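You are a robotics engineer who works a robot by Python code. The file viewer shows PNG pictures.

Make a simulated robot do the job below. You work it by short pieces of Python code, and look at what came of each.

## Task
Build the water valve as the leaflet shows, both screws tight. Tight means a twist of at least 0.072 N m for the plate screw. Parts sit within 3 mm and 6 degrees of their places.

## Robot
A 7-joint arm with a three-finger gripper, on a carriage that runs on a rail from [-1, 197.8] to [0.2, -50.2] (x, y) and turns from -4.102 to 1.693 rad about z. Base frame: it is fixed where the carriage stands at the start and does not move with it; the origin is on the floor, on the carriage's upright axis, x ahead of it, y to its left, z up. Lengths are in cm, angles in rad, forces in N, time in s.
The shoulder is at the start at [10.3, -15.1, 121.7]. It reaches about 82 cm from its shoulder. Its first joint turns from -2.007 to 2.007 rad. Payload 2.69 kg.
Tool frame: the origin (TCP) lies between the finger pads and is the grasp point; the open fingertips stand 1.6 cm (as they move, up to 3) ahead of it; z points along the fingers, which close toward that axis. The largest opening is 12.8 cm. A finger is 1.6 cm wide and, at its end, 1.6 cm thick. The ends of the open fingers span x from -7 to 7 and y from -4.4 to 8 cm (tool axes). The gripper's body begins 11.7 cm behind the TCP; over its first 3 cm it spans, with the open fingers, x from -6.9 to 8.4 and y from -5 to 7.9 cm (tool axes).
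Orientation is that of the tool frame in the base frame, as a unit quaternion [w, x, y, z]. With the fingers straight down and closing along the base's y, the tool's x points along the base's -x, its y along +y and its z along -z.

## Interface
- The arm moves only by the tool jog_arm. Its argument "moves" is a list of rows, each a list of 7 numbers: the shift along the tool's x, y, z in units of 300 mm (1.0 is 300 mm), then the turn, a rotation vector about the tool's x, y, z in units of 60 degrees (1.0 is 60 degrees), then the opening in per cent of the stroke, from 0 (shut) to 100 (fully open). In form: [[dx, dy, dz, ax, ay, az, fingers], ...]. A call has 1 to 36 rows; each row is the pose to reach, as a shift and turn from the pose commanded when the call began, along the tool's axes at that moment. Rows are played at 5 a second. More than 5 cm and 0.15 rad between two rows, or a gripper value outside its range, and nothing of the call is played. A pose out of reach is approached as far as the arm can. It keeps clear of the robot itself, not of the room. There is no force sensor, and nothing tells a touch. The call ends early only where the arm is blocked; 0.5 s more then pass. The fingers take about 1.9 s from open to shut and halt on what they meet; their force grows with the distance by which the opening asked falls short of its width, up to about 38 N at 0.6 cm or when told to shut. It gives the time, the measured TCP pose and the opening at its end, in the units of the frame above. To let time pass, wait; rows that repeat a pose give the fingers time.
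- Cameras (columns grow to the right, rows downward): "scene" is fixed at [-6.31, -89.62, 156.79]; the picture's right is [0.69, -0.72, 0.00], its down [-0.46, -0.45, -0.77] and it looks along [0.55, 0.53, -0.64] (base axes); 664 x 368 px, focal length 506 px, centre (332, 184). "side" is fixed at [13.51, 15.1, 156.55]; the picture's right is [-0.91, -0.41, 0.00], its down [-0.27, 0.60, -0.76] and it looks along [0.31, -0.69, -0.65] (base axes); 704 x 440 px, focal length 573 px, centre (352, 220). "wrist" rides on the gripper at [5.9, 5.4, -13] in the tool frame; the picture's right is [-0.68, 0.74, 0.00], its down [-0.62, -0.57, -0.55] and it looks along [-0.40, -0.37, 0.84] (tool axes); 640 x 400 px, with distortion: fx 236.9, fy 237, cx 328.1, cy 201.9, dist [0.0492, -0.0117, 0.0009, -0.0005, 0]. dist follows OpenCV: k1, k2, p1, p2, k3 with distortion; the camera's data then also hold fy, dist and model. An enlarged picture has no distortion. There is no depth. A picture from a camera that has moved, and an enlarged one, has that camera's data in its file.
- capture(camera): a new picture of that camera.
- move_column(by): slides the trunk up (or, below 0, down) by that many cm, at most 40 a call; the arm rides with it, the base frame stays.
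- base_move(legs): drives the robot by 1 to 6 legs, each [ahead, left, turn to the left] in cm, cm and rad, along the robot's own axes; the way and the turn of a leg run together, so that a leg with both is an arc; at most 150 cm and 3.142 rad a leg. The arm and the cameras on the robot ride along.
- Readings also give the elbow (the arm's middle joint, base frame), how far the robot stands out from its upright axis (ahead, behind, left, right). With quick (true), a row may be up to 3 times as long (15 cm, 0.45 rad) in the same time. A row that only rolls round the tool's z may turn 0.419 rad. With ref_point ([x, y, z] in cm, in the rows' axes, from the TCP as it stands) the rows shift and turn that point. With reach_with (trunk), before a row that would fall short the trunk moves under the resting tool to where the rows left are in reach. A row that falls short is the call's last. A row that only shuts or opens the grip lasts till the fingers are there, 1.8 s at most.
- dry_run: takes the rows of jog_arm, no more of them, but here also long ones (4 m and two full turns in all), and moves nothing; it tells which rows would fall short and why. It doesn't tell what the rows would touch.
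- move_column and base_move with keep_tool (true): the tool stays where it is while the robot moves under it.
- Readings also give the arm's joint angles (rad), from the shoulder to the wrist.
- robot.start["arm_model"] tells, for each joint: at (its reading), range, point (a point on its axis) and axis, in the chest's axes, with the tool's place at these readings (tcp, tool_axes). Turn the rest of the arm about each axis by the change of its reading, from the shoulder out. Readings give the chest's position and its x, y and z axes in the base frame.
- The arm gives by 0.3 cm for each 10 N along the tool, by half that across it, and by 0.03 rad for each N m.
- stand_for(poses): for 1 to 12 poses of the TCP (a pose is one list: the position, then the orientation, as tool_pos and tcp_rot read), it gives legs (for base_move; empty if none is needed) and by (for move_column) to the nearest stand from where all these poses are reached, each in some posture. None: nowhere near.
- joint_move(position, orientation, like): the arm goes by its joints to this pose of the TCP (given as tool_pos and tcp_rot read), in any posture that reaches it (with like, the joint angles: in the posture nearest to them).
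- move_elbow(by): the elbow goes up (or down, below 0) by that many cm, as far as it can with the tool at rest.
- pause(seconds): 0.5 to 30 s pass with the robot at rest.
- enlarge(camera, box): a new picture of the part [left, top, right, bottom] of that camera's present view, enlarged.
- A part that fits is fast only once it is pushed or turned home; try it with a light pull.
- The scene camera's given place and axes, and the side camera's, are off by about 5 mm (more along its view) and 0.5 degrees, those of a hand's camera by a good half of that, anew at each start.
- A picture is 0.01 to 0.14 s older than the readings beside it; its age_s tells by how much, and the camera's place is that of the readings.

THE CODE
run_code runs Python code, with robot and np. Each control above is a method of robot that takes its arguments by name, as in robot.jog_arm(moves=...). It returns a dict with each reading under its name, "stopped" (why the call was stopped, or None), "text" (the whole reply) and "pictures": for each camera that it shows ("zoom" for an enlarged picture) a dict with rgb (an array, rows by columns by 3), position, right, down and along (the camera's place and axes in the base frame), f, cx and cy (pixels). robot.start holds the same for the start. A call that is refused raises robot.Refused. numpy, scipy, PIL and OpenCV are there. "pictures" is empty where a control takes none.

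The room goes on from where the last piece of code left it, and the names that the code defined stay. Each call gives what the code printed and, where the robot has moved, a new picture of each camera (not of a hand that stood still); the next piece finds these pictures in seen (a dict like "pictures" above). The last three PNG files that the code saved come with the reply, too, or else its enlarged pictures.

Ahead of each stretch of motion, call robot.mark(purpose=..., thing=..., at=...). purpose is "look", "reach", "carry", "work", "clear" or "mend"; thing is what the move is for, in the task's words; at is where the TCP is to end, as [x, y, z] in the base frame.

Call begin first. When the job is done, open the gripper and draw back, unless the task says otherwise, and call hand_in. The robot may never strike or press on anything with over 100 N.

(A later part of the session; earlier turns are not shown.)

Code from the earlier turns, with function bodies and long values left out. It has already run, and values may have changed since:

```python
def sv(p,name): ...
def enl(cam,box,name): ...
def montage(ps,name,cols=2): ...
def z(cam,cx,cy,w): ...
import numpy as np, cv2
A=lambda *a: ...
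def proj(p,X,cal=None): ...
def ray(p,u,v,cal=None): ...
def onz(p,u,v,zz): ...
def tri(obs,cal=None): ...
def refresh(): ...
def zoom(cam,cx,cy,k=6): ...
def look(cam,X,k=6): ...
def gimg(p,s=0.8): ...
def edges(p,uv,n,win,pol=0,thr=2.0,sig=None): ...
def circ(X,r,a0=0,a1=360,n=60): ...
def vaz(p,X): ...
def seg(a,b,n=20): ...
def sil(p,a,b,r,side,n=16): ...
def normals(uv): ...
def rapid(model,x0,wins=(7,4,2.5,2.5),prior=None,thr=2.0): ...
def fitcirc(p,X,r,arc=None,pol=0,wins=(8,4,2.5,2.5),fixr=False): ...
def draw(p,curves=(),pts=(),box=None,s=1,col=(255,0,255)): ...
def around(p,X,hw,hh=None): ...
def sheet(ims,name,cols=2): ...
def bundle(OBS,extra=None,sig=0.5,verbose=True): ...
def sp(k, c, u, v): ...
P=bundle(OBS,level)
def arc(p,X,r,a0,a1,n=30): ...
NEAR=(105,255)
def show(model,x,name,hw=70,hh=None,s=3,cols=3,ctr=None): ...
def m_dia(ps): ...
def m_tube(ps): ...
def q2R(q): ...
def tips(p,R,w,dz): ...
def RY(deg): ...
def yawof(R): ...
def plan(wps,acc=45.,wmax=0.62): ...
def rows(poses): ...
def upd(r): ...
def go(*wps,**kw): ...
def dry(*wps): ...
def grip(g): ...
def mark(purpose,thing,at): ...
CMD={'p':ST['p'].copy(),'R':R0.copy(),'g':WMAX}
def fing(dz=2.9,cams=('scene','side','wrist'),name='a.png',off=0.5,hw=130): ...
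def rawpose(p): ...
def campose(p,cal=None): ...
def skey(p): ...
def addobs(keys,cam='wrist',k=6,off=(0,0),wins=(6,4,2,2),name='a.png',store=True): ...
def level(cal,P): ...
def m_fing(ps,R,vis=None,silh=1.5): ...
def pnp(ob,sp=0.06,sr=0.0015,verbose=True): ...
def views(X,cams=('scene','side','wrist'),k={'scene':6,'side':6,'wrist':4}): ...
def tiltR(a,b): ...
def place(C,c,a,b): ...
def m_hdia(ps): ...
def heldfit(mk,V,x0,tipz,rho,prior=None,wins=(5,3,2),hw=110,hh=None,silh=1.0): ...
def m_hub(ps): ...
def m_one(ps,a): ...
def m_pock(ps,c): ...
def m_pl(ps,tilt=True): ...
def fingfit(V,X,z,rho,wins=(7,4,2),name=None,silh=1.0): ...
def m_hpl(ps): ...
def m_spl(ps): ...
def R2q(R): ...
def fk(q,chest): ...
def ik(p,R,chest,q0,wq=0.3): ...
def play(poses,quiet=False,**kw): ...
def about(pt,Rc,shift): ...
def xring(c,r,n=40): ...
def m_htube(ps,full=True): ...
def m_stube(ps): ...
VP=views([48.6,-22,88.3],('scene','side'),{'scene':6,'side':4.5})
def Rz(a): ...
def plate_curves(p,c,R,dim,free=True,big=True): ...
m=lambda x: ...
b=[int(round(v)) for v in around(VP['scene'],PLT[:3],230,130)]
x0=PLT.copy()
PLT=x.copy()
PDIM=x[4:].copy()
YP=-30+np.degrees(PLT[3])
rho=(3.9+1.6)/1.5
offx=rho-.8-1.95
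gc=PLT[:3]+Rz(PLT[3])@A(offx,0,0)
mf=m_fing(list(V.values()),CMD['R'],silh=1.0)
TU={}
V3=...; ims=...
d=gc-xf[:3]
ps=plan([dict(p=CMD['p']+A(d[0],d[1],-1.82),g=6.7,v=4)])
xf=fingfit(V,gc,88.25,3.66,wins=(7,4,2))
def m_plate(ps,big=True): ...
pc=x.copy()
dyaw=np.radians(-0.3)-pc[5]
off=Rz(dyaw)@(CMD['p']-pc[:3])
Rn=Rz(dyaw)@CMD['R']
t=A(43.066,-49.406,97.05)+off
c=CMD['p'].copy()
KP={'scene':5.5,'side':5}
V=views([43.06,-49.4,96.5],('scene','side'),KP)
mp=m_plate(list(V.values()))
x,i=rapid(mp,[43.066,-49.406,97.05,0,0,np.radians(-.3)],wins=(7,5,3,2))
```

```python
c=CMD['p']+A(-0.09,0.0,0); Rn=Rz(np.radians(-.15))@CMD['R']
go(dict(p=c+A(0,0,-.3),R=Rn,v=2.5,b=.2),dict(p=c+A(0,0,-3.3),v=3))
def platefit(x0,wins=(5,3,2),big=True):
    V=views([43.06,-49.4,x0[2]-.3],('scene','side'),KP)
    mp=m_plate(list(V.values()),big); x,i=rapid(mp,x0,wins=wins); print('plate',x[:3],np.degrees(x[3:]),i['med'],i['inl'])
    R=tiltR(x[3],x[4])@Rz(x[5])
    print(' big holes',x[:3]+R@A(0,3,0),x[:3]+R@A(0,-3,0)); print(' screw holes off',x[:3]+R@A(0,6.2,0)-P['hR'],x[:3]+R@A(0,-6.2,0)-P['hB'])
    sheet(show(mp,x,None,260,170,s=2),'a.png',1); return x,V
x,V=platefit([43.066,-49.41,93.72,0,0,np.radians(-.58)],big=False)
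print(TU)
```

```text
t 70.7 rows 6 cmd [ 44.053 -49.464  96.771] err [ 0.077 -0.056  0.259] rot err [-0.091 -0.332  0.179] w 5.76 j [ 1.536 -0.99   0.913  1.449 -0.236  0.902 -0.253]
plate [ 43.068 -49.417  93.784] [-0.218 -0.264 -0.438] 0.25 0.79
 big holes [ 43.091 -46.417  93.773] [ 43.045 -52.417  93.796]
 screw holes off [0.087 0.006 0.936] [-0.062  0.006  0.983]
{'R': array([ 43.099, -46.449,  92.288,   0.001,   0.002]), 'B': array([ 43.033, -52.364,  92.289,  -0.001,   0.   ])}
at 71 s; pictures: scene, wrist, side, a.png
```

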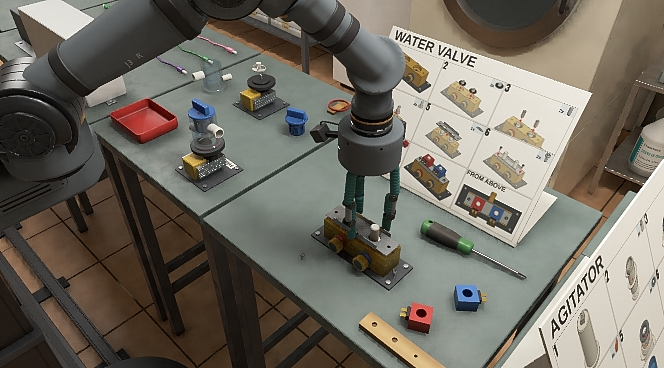

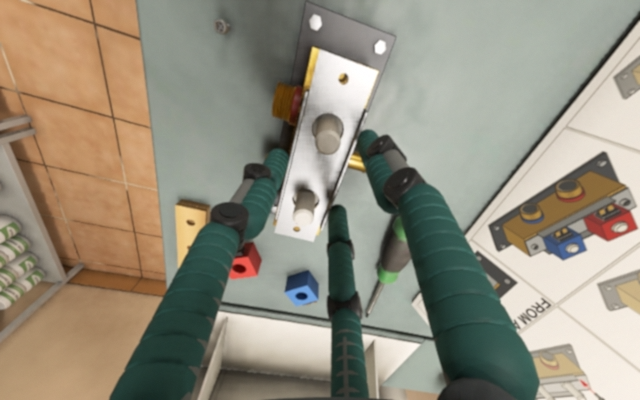

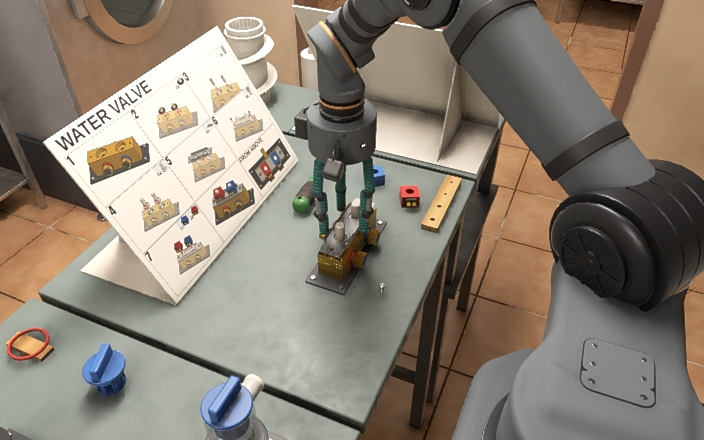

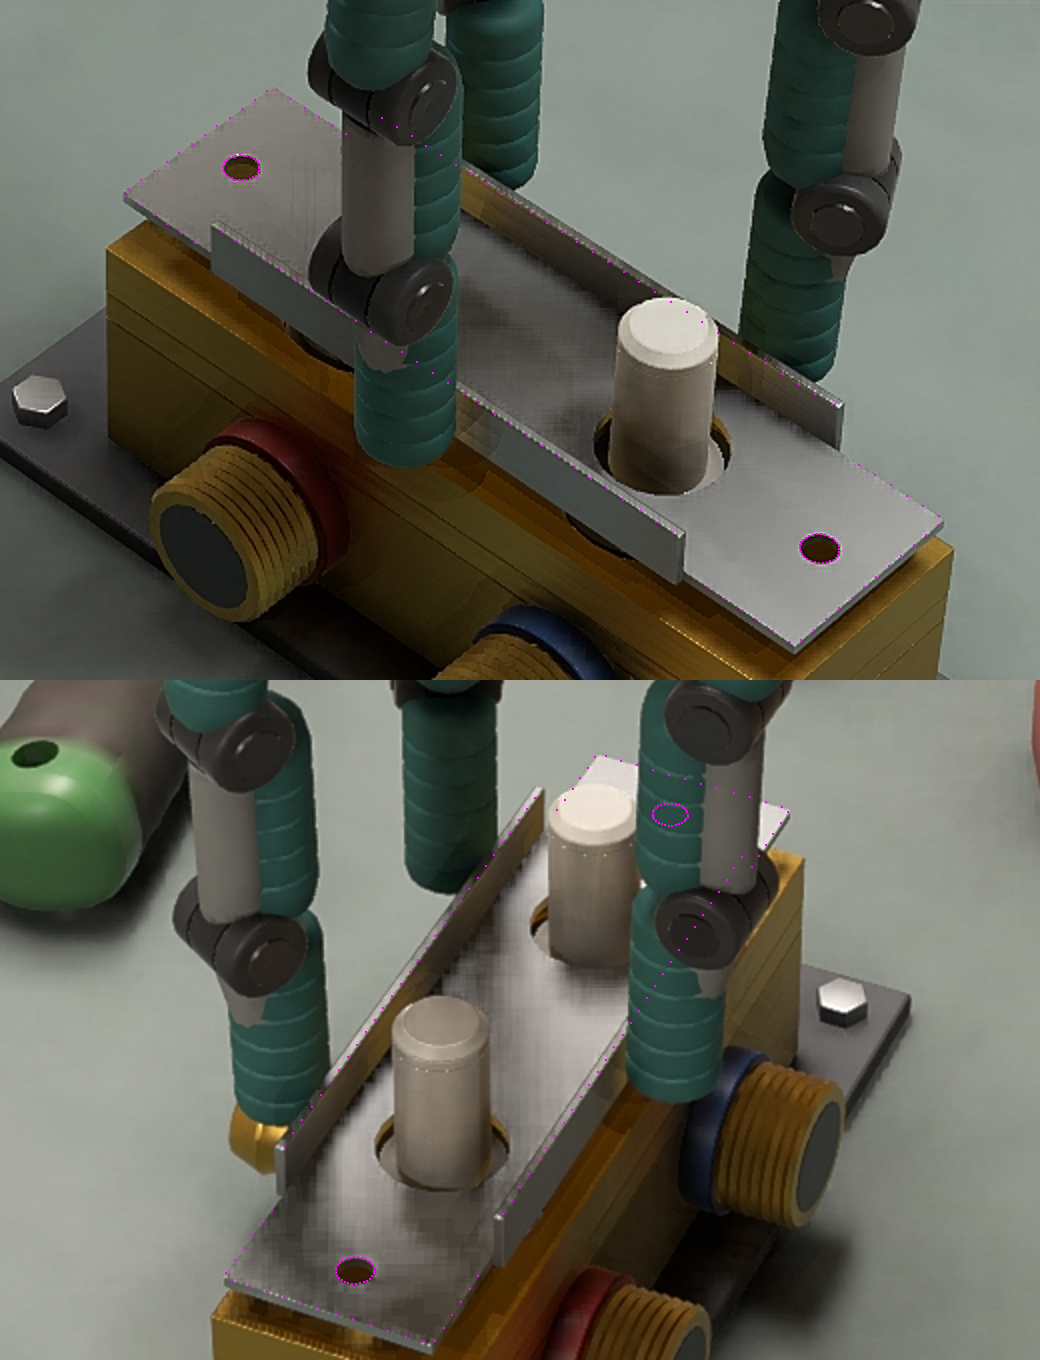

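```python
go(dict(p=CMD['p']+A(0,0.005,-.62),v=1.0))
x,V=platefit([43.066,-49.41,93.18,0,0,np.radians(-.44)],big=False,wins=(7,4,2))
```

```text
t 71.6 rows 4 cmd [ 44.053 -49.459  96.151] err [ 0.117 -0.091  0.539] rot err [-0.111  0.03   0.068] w 5.76 j [ 1.527 -0.981  0.925  1.442 -0.241  0.904 -0.251]
plate [ 43.163 -49.366  93.401] [-0.076 -0.217 -0.375] 0.26 0.56
 big holes [ 43.183 -46.366  93.397] [ 43.144 -52.366  93.405]
 screw holes off [0.175 0.057 0.568] [0.04  0.056 0.585]
at 72 s; pictures: scene, wrist, side, a.png
```

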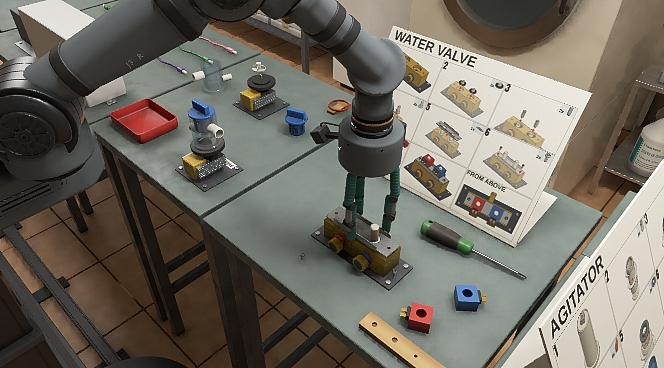

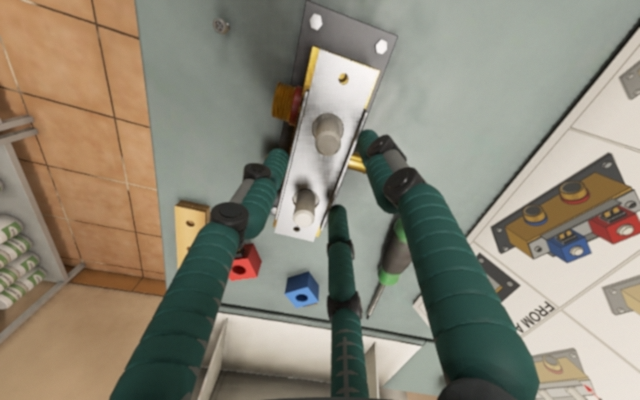

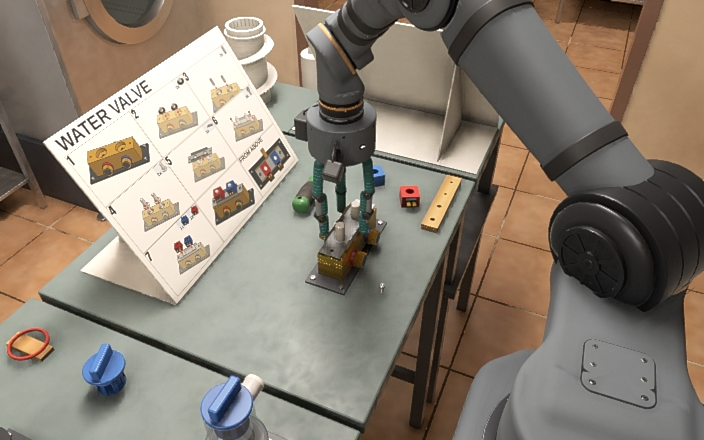

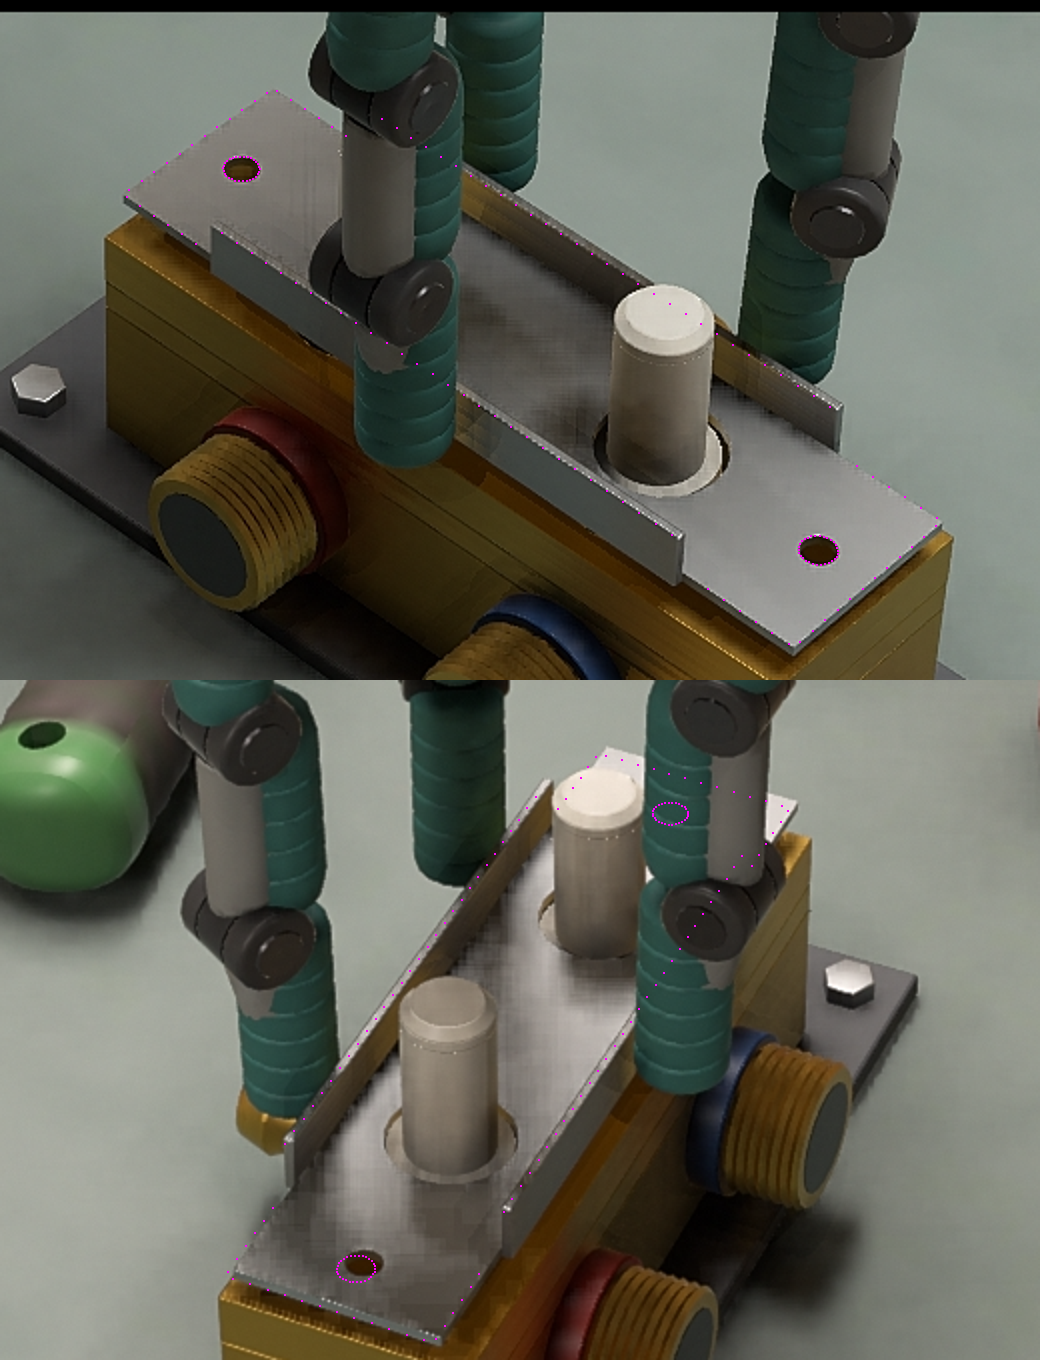

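```python
x,V=platefit([43.07,-49.43,93.5,0,0,np.radians(-.44)],big=False,wins=(4,3,2))
def m_stem(ps):
    def m(x):
        X,Y,Z,a,b=x; c=A(X,Y,Z); o=[]; up=lambda h:c+A(0,0,h); ax=tiltR(a,b)[:,2]
        for p in ps:
            Cs=[arc(p,up(3.955),.784,*NEAR),arc(p,up(4.155),.584,0,360),arc(p,up(1.073),.784,120,240)]
            o+=[(p,place(C,c,a,b),0) for C in Cs]+[(p,sil(p,c+ax*1.4,c+ax*3.7,.784,s),0) for s in (1,-1)]
        return o
    return m
def stems(V):
    out={}
    for k,cs in [('R',['side']),('B',['scene','side'])]:
        m3=m_stem([V[c] for c in cs]); y,i=rapid(m3,TU[k],wins=(3,2,2),prior=[1,1,.002,.003,.003]); print(k,y[:3],np.degrees(y[3:]),i['med'],i['inl']); out[k]=y
    return out
s=stems(V)
Wz=[look('wrist',[43.08,y,93.5],5) for y in (-46.42,-52.4)]
sheet(Wz+[look('side',[43.08,-46.42,93.5],6),look('scene',[43.08,-52.4,93.5],6)],'b.png')
```

```text
plate [ 43.054 -49.445  93.53 ] [-0.234 -0.076 -0.474] 0.19 0.78
 big holes [ 43.079 -46.445  93.518] [ 43.029 -52.445  93.542]
 screw holes off [ 0.076 -0.022  0.68 ] [-0.08  -0.023  0.731]
R [ 43.108 -46.49   92.288] [-0.549 -0.079] 0.2 0.95
B [ 43.091 -52.323  92.258] [-0.636 -0.484] 0.26 0.79
at 72 s; pictures: a.png, b.png
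```

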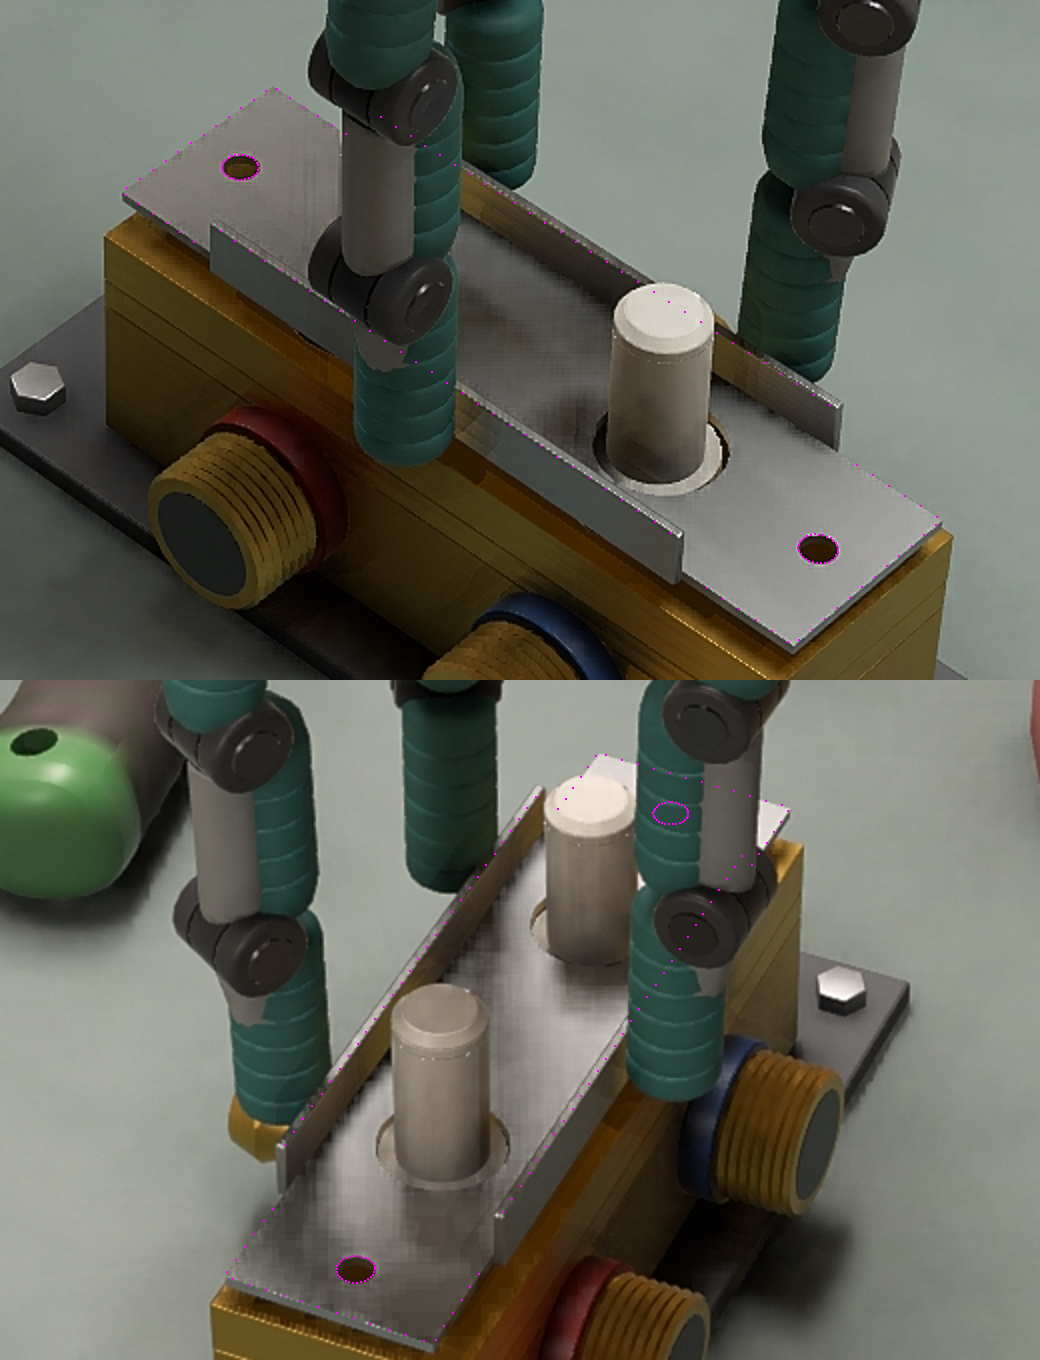

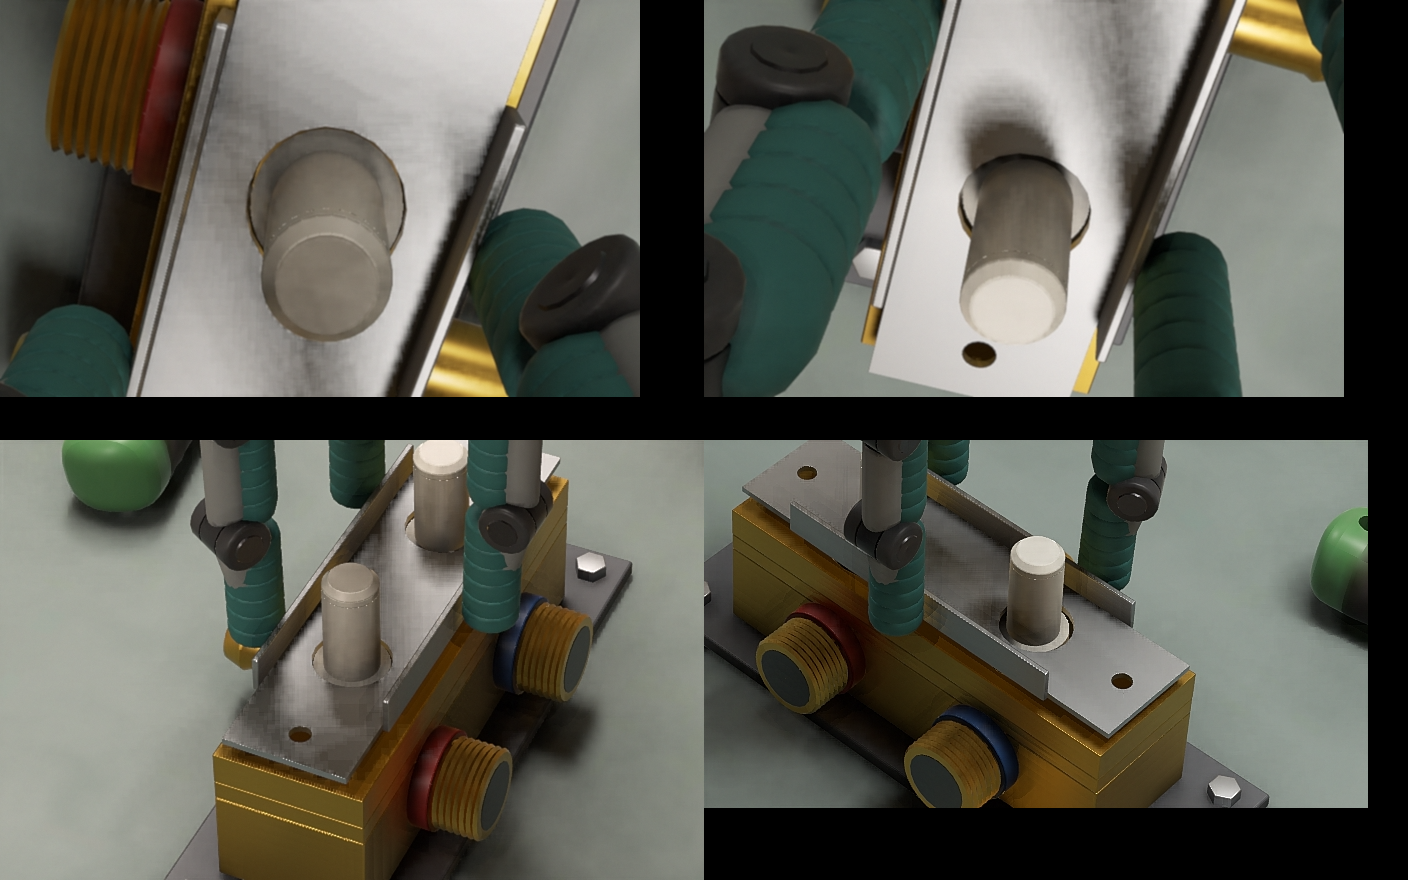

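```python
mark('mend','plate',CMD['p'])
piv=A(43.03,-51.35,93.38-.36)
w1=about(piv,tiltR(np.radians(-1.5),0),[0,0,.2])
go(dict(**w1,v=.6),dict(p=w1['p']+A(0,.11,0),v=.3))
x,V=platefit([43.06,-49.36,93.4,np.radians(-1.6),0,np.radians(-.44)],big=False,wins=(8,5,3,2))
s=stems(V)
```

```text
t 72.5 rows 4 cmd [ 44.053 -49.268  96.301] err [ 0.117 -0.092  0.389] rot err [-0.259 -0.349  0.183] w 5.76 j [ 1.541 -1.012  0.911  1.473 -0.26   0.862 -0.199]
plate [ 43.017 -49.451  93.512] [-1.94  -0.352 -0.406] 0.25 0.81
 big holes [ 43.039 -46.453  93.41 ] [ 42.996 -52.45   93.613]
 screw holes off [ 0.033 -0.031  0.477] [-0.11  -0.025  0.896]
R [ 43.099 -46.483  92.288] [-0.47   0.042] 0.28 0.94
B [ 43.069 -52.32   92.281] [-0.552 -0.76 ] 0.25 0.7
at 73 s; pictures: scene, wrist, side, a.png
```

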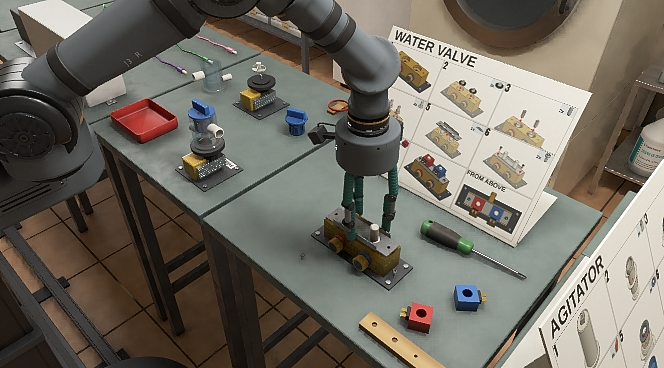

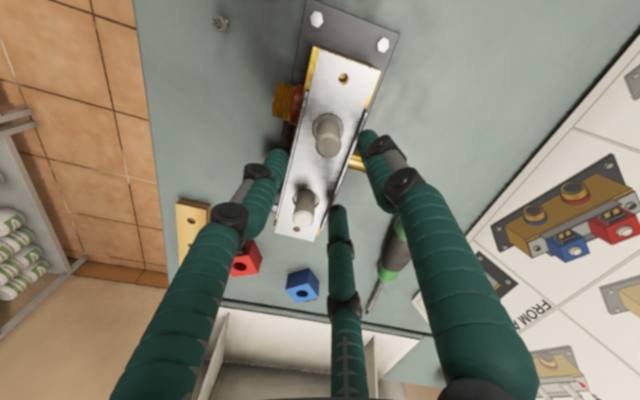

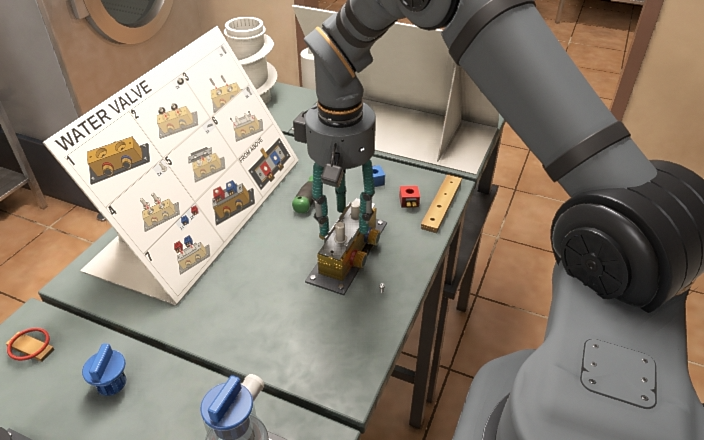

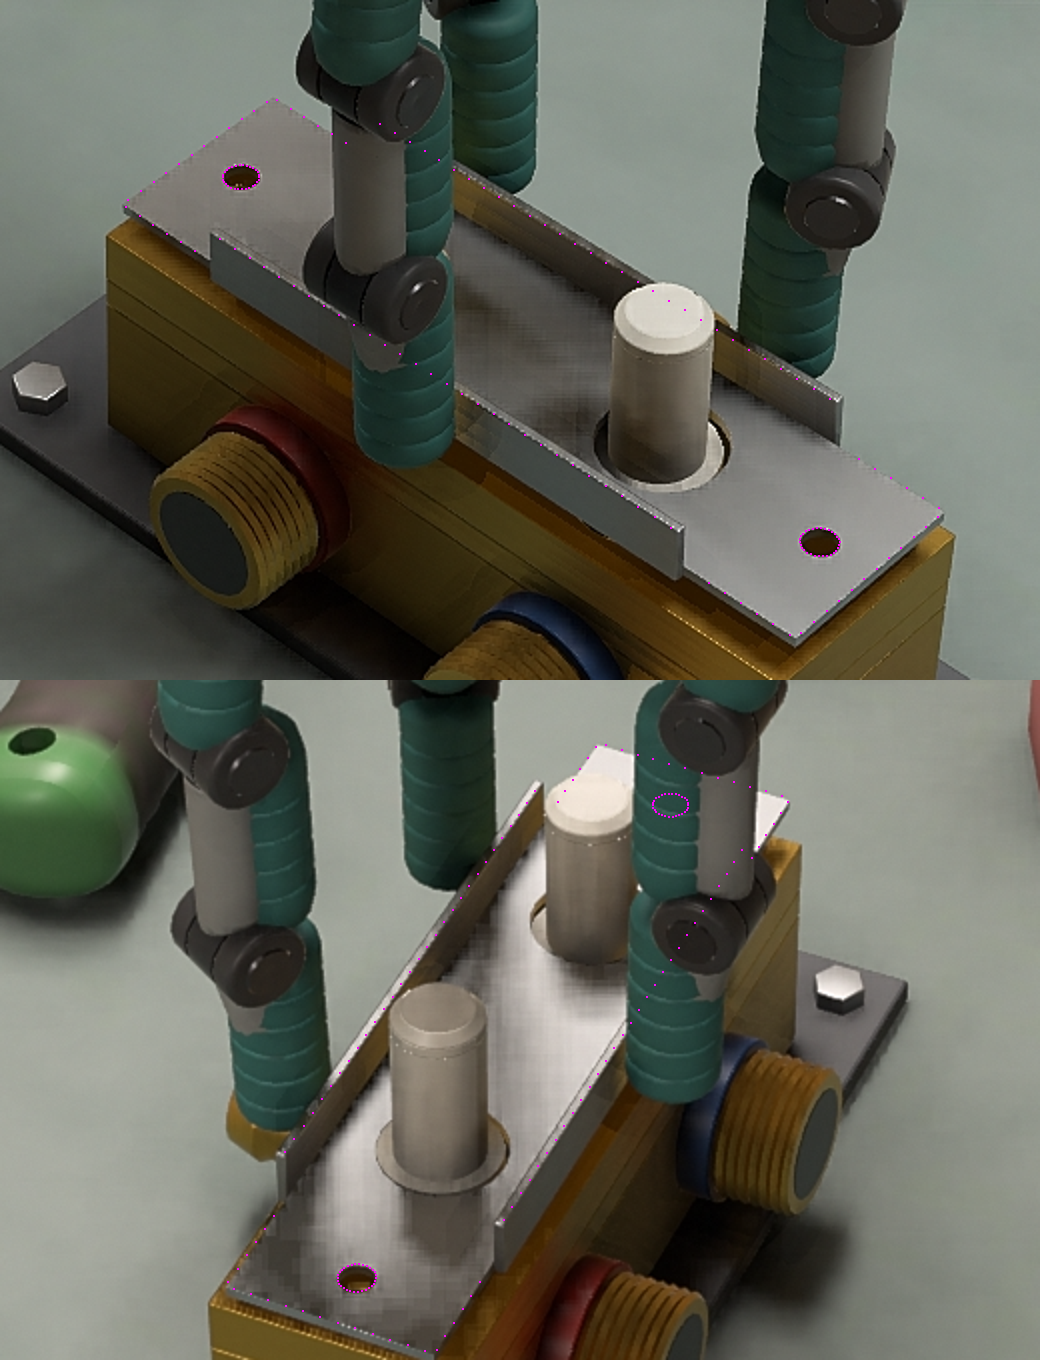

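```python
go(dict(p=CMD['p']+A(0.03,.1,0),v=.3))
x,V=platefit(x+A(.02,.06,0,0,0,0),big=False,wins=(4,3,2))
s=stems(V)
```

```text
t 73.1 rows 2 cmd [ 44.083 -49.168  96.301] err [ 0.087 -0.152  0.389] rot err [-0.198 -0.129  0.07 ] w 5.76 j [ 1.541 -1.012  0.911  1.473 -0.262  0.862 -0.195]
plate [ 43.018 -49.415  93.504] [-1.93  -0.214 -0.465] 0.24 0.8
 big holes [ 43.042 -46.417  93.403] [ 42.993 -52.414  93.605]
 screw holes off [0.04  0.005 0.471] [-0.115  0.011  0.888]
R [ 43.102 -46.48   92.288] [-0.389  0.019] 0.27 0.94
B [ 43.074 -52.307  92.289] [-1.35  -0.641] 0.31 0.72
at 73 s; pictures: scene, wrist, side, a.png
```

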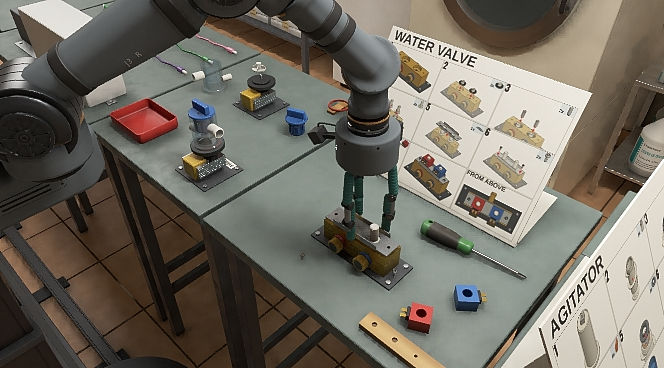

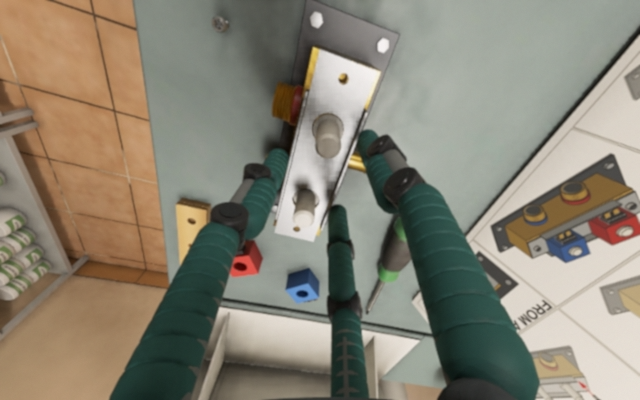

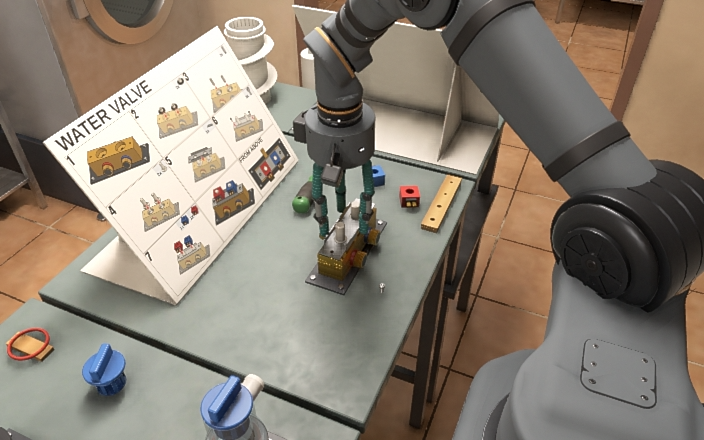

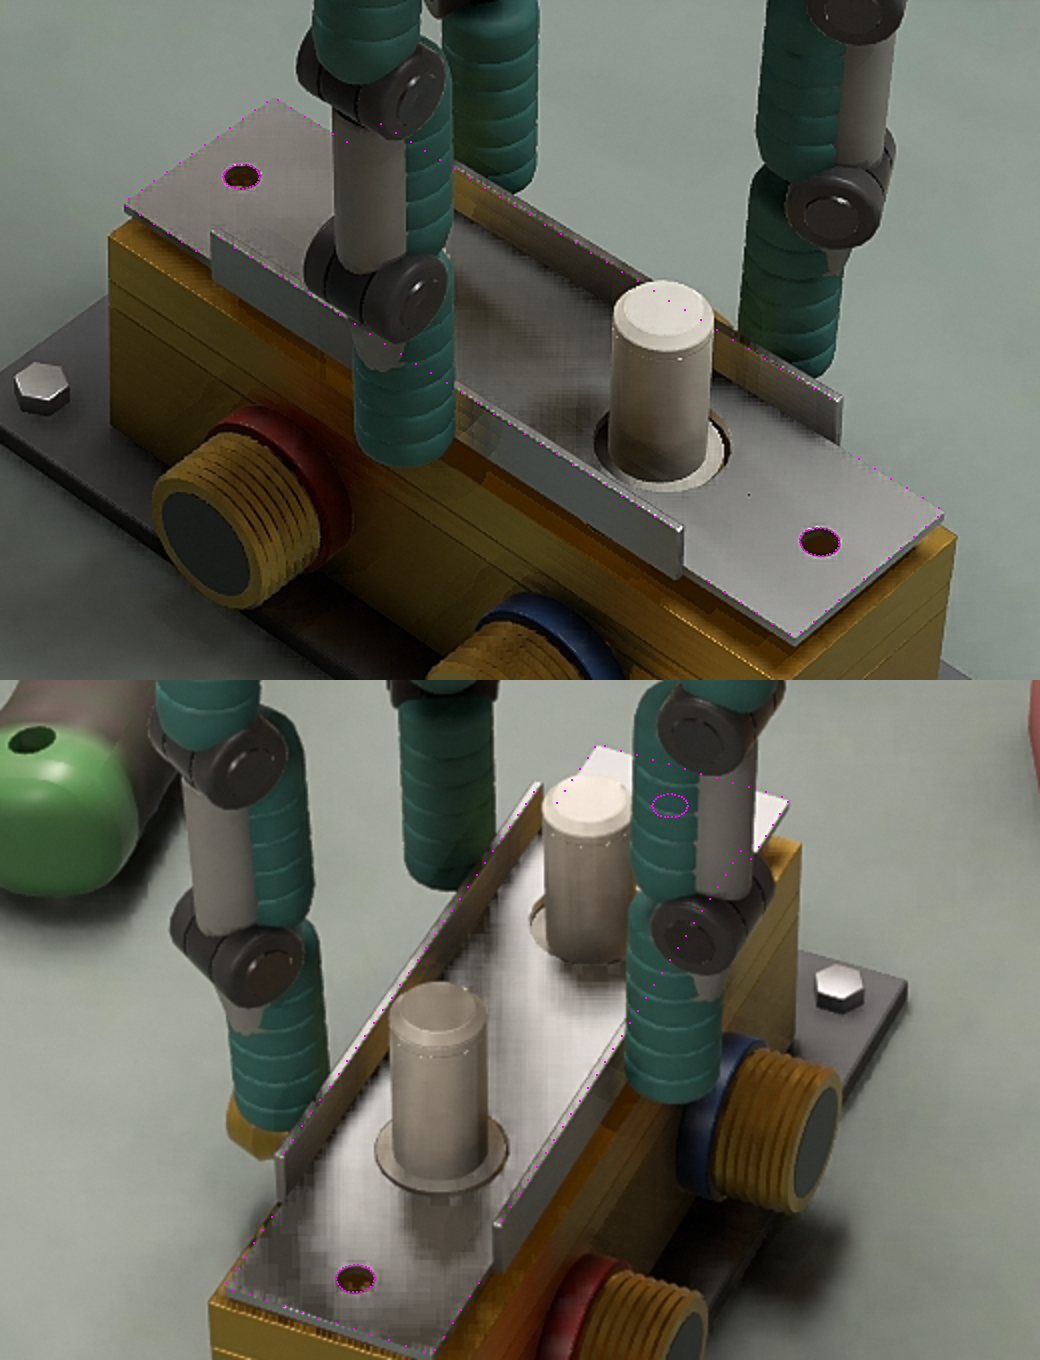

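```python
w1=about(A(43.04,-46.42,93.2),tiltR(np.radians(-1.2),0),[0,0,.2])
go(dict(**w1,v=.6))
x,V=platefit([43.03,-49.4,93.57,np.radians(-3),0,np.radians(-.45)],big=False,wins=(7,4,3,2))
s=stems(V)
Wz=[look('wrist',[43.08,y,93.5],6) for y in (-46.42,-52.4)]
sheet([draw(p,s=1.2) for p in Wz],'b.png')
```

```text
t 74.1 rows 3 cmd [ 44.083 -49.102  96.557] err [ 0.047 -0.148  0.023] rot err [ 0.278 -0.166  0.183] w 5.76 j [ 1.545 -1.03   0.902  1.491 -0.276  0.845 -0.166]
plate [ 42.978 -49.271  93.508] [-2.61  -0.249 -0.38 ] 0.2 0.81
 big holes [ 42.999 -46.275  93.372] [ 42.958 -52.268  93.645]
 screw holes off [-0.009  0.146  0.402] [-0.146  0.158  0.966]
R [ 43.07  -46.329  92.288] [-0.251  0.047] 0.26 0.92
B [ 43.088 -52.229  92.24 ] [ 1.013 -0.61 ] 0.33 0.72
at 74 s; pictures: scene, wrist, side, a.png, b.png
```

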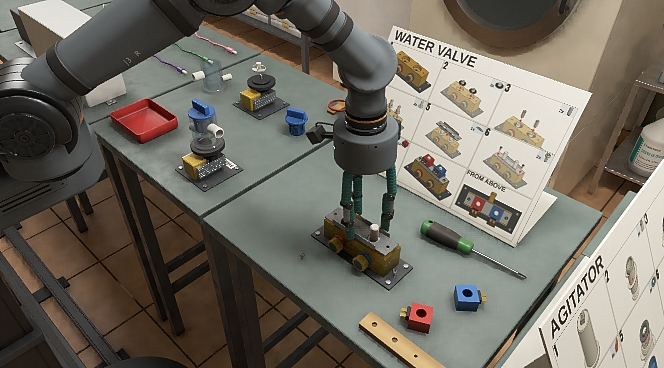

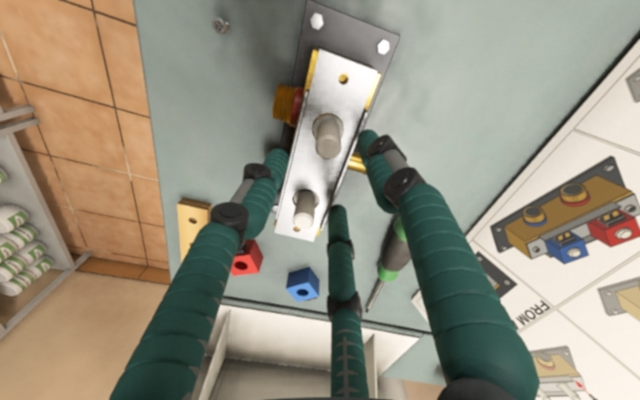

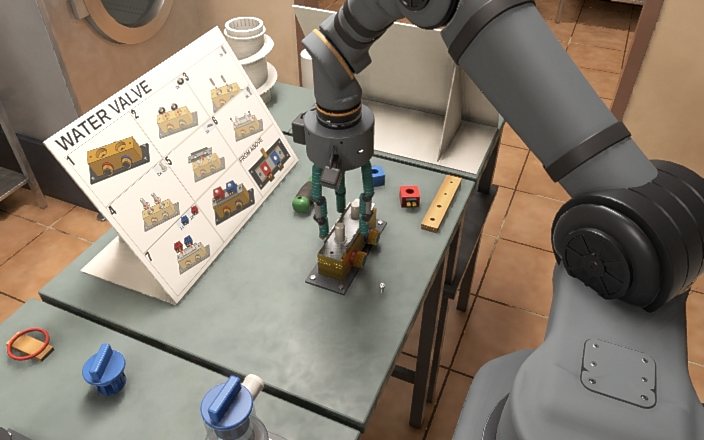

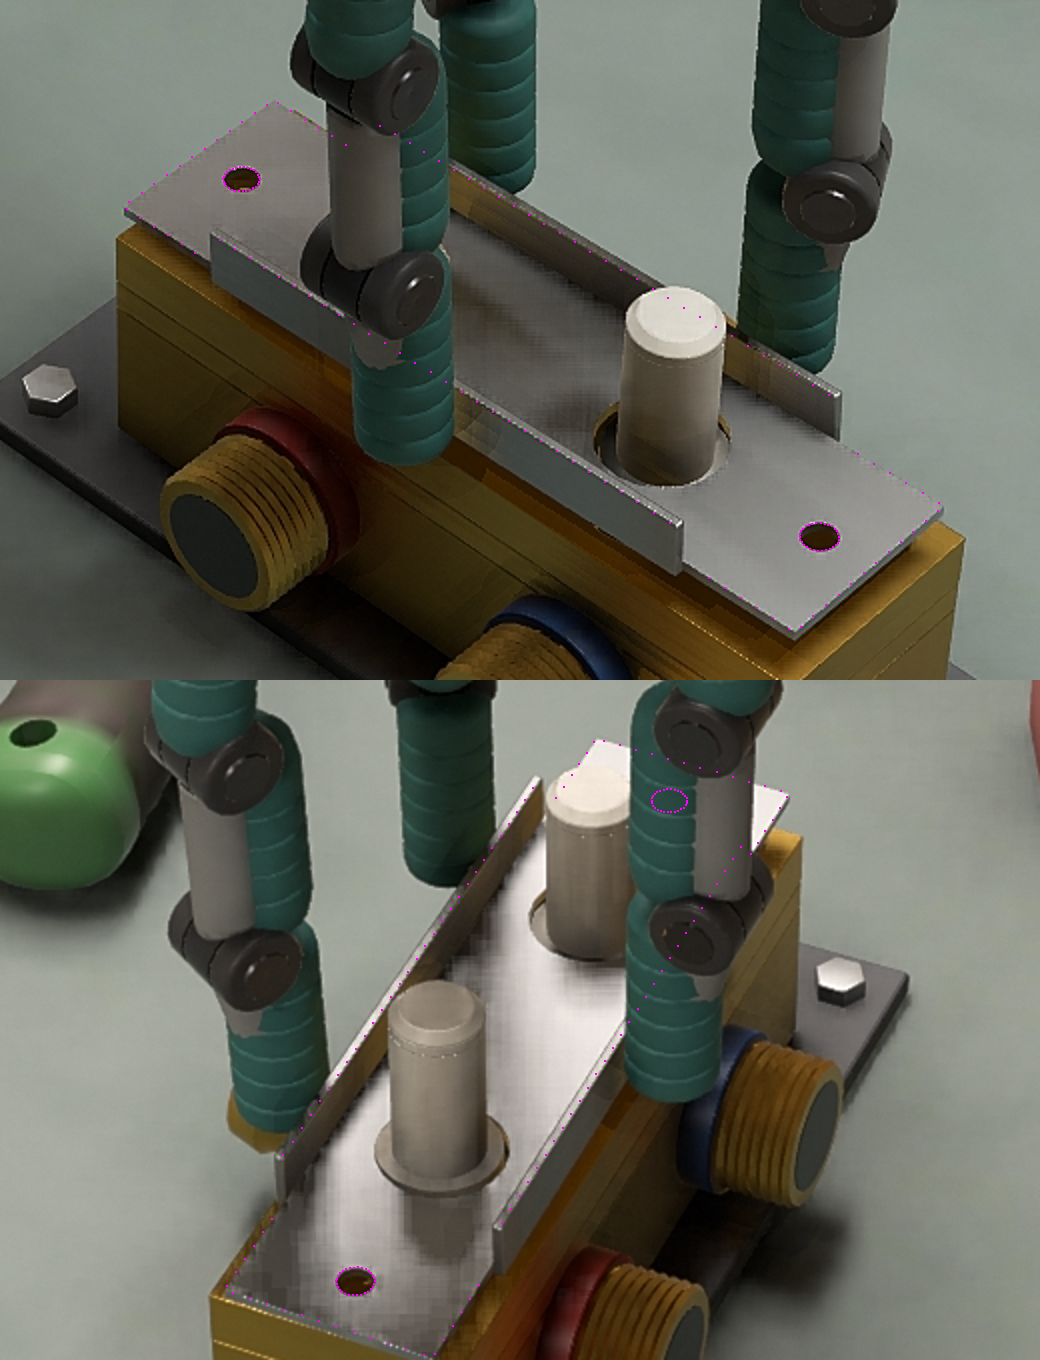

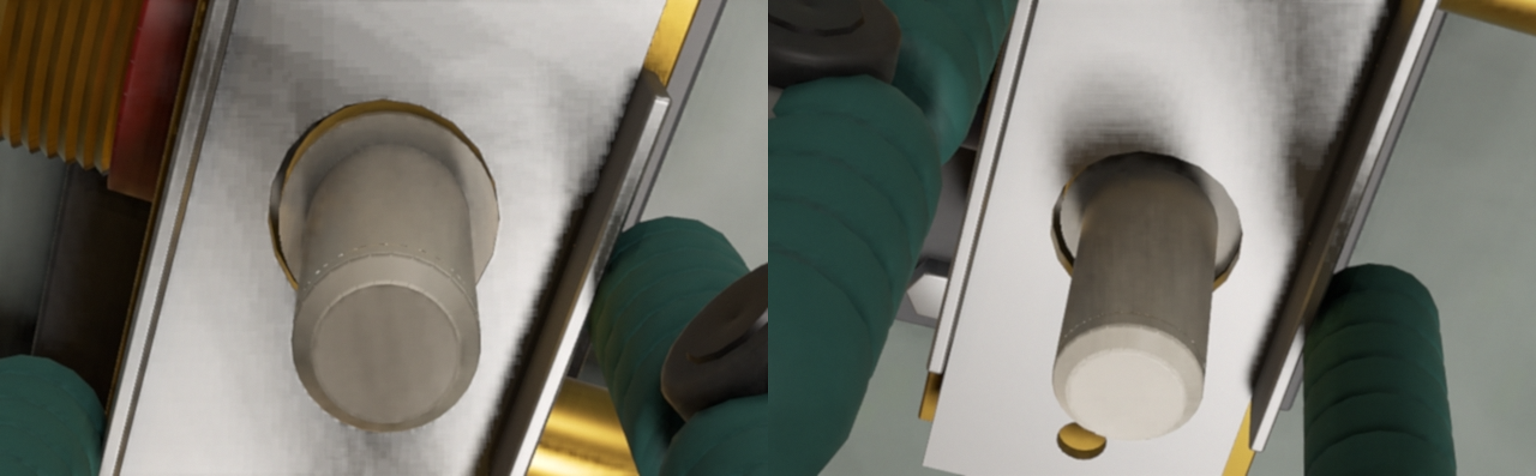

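```python
def m_top(ps):
    def m(x):
        c=A(x[0],x[1],92.289); o=[]; up=lambda h:c+A(0,0,h)
        for p in ps:
            o+=[(p,arc(p,up(3.955),.784,*NEAR),0),(p,arc(p,up(4.155),.584,0,360),0)]+[(p,sil(p,up(1.9),up(3.7),.784,s),0) for s in (1,-1)]
        return o
    return m
def tops(g={'R':(43.07,-46.33),'B':(43.05,-52.32)},cams={'R':['side'],'B':['scene','side']},name='a.png'):
    out={}; ims=[]
    for k in 'RB':
        Vt=views([*g[k],95.3],cams[k]); m3=m_top(list(Vt.values())); y,i=rapid(m3,g[k],wins=(4,3,2)); print(k,y,i['med'],i['inl']); out[k]=y; ims+=show(m3,y,None,70,80,s=3)
    sheet(ims,name,4); return out
s=tops()
```

```text
R [ 43.068 -46.302] 0.47 0.82
B [ 43.004 -52.321] 0.63 0.59
at 74 s; pictures: a.png
```

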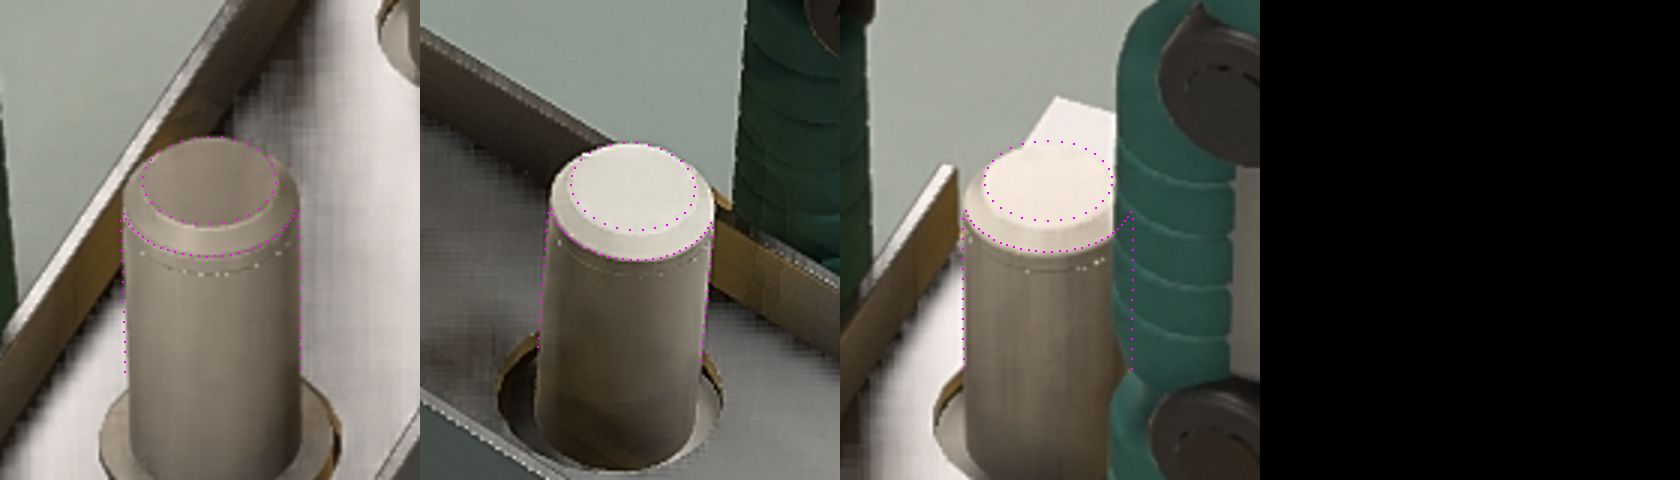

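```python
c0=TU['B'][:3]
m=lambda x:[(p,arc(p,c0+A(0,0,x[0]),x[1],0,360),0) for p in V3.values()]
y,i=rapid(m,[4.11,.62],wins=(2,1.5,1.5)); print(y,i['med'],i['inl']); TOPH,TOPR=y
def m_top(ps):
    def m(x):
        c=A(x[0],x[1],92.289); o=[]; up=lambda h:c+A(0,0,h)
        for p in ps:
            o+=[(p,arc(p,up(3.955),.784,*NEAR),0),(p,arc(p,up(TOPH),TOPR,0,360),0)]+[(p,sil(p,up(1.9),up(3.7),.784,s),0) for s in (1,-1)]
        return o
    return m
s=tops()
```

```text
[4.125 0.615] 0.3 0.83
R [ 43.081 -46.335] 0.4 0.8
B [ 43.002 -52.321] 0.29 0.73
at 74 s; pictures: a.png
```

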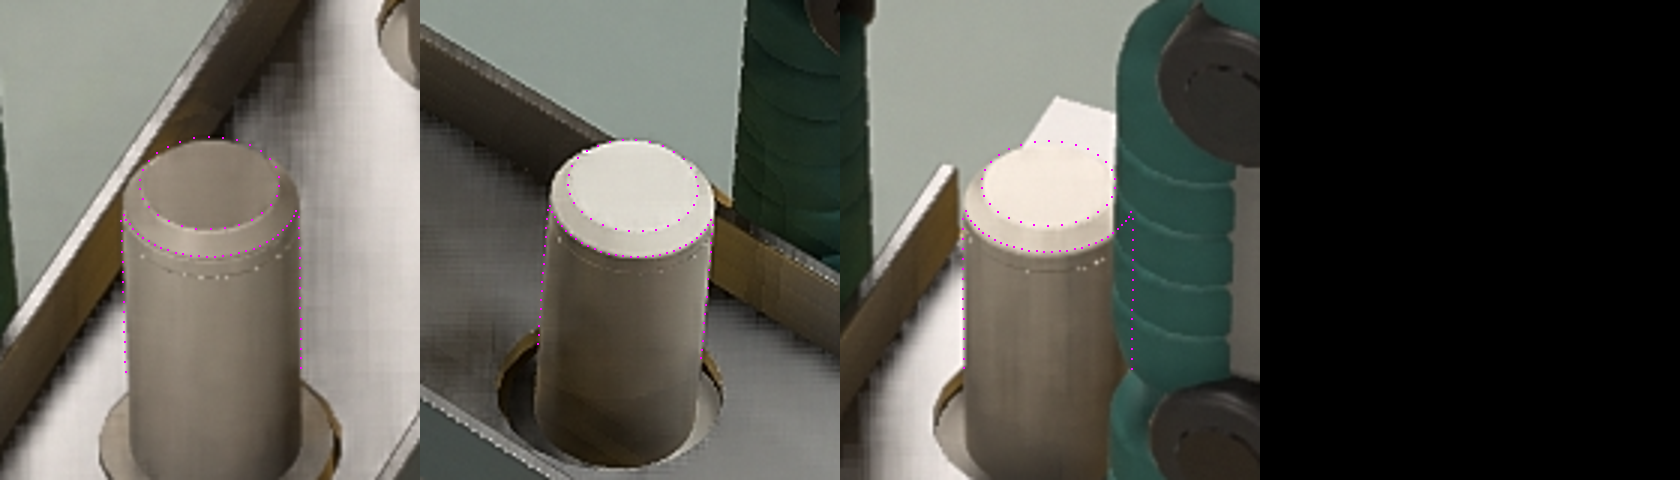

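```python
w1=about(A(43.0,-46.3,93.3),tiltR(np.radians(0.4),0),[.05,-.08,0])
go(dict(**w1,v=.5))
x,V=platefit([43.03,-49.33,93.49,np.radians(-2.3),0,np.radians(-.4)],big=False,wins=(5,3,2))
s=tops(s,name='b.png')
```

```text
t 74.7 rows 2 cmd [ 44.133 -49.205  96.538] err [ 0.057 -0.015  0.032] rot err [-0.122 -0.166  0.182] w 5.76 j [ 1.541 -1.025  0.906  1.484 -0.276  0.85  -0.169]
plate [ 43.089 -49.344  93.485] [-2.584 -0.181 -0.411] 0.23 0.81
 big holes [ 43.111 -46.347  93.35 ] [ 43.068 -52.341  93.62 ]
 screw holes off [0.105 0.073 0.381] [-0.038  0.085  0.94 ]
R [ 43.078 -46.333] 0.38 0.84
B [ 43.004 -52.322] 0.32 0.73
at 75 s; pictures: scene, wrist, side, a.png, b.png
```

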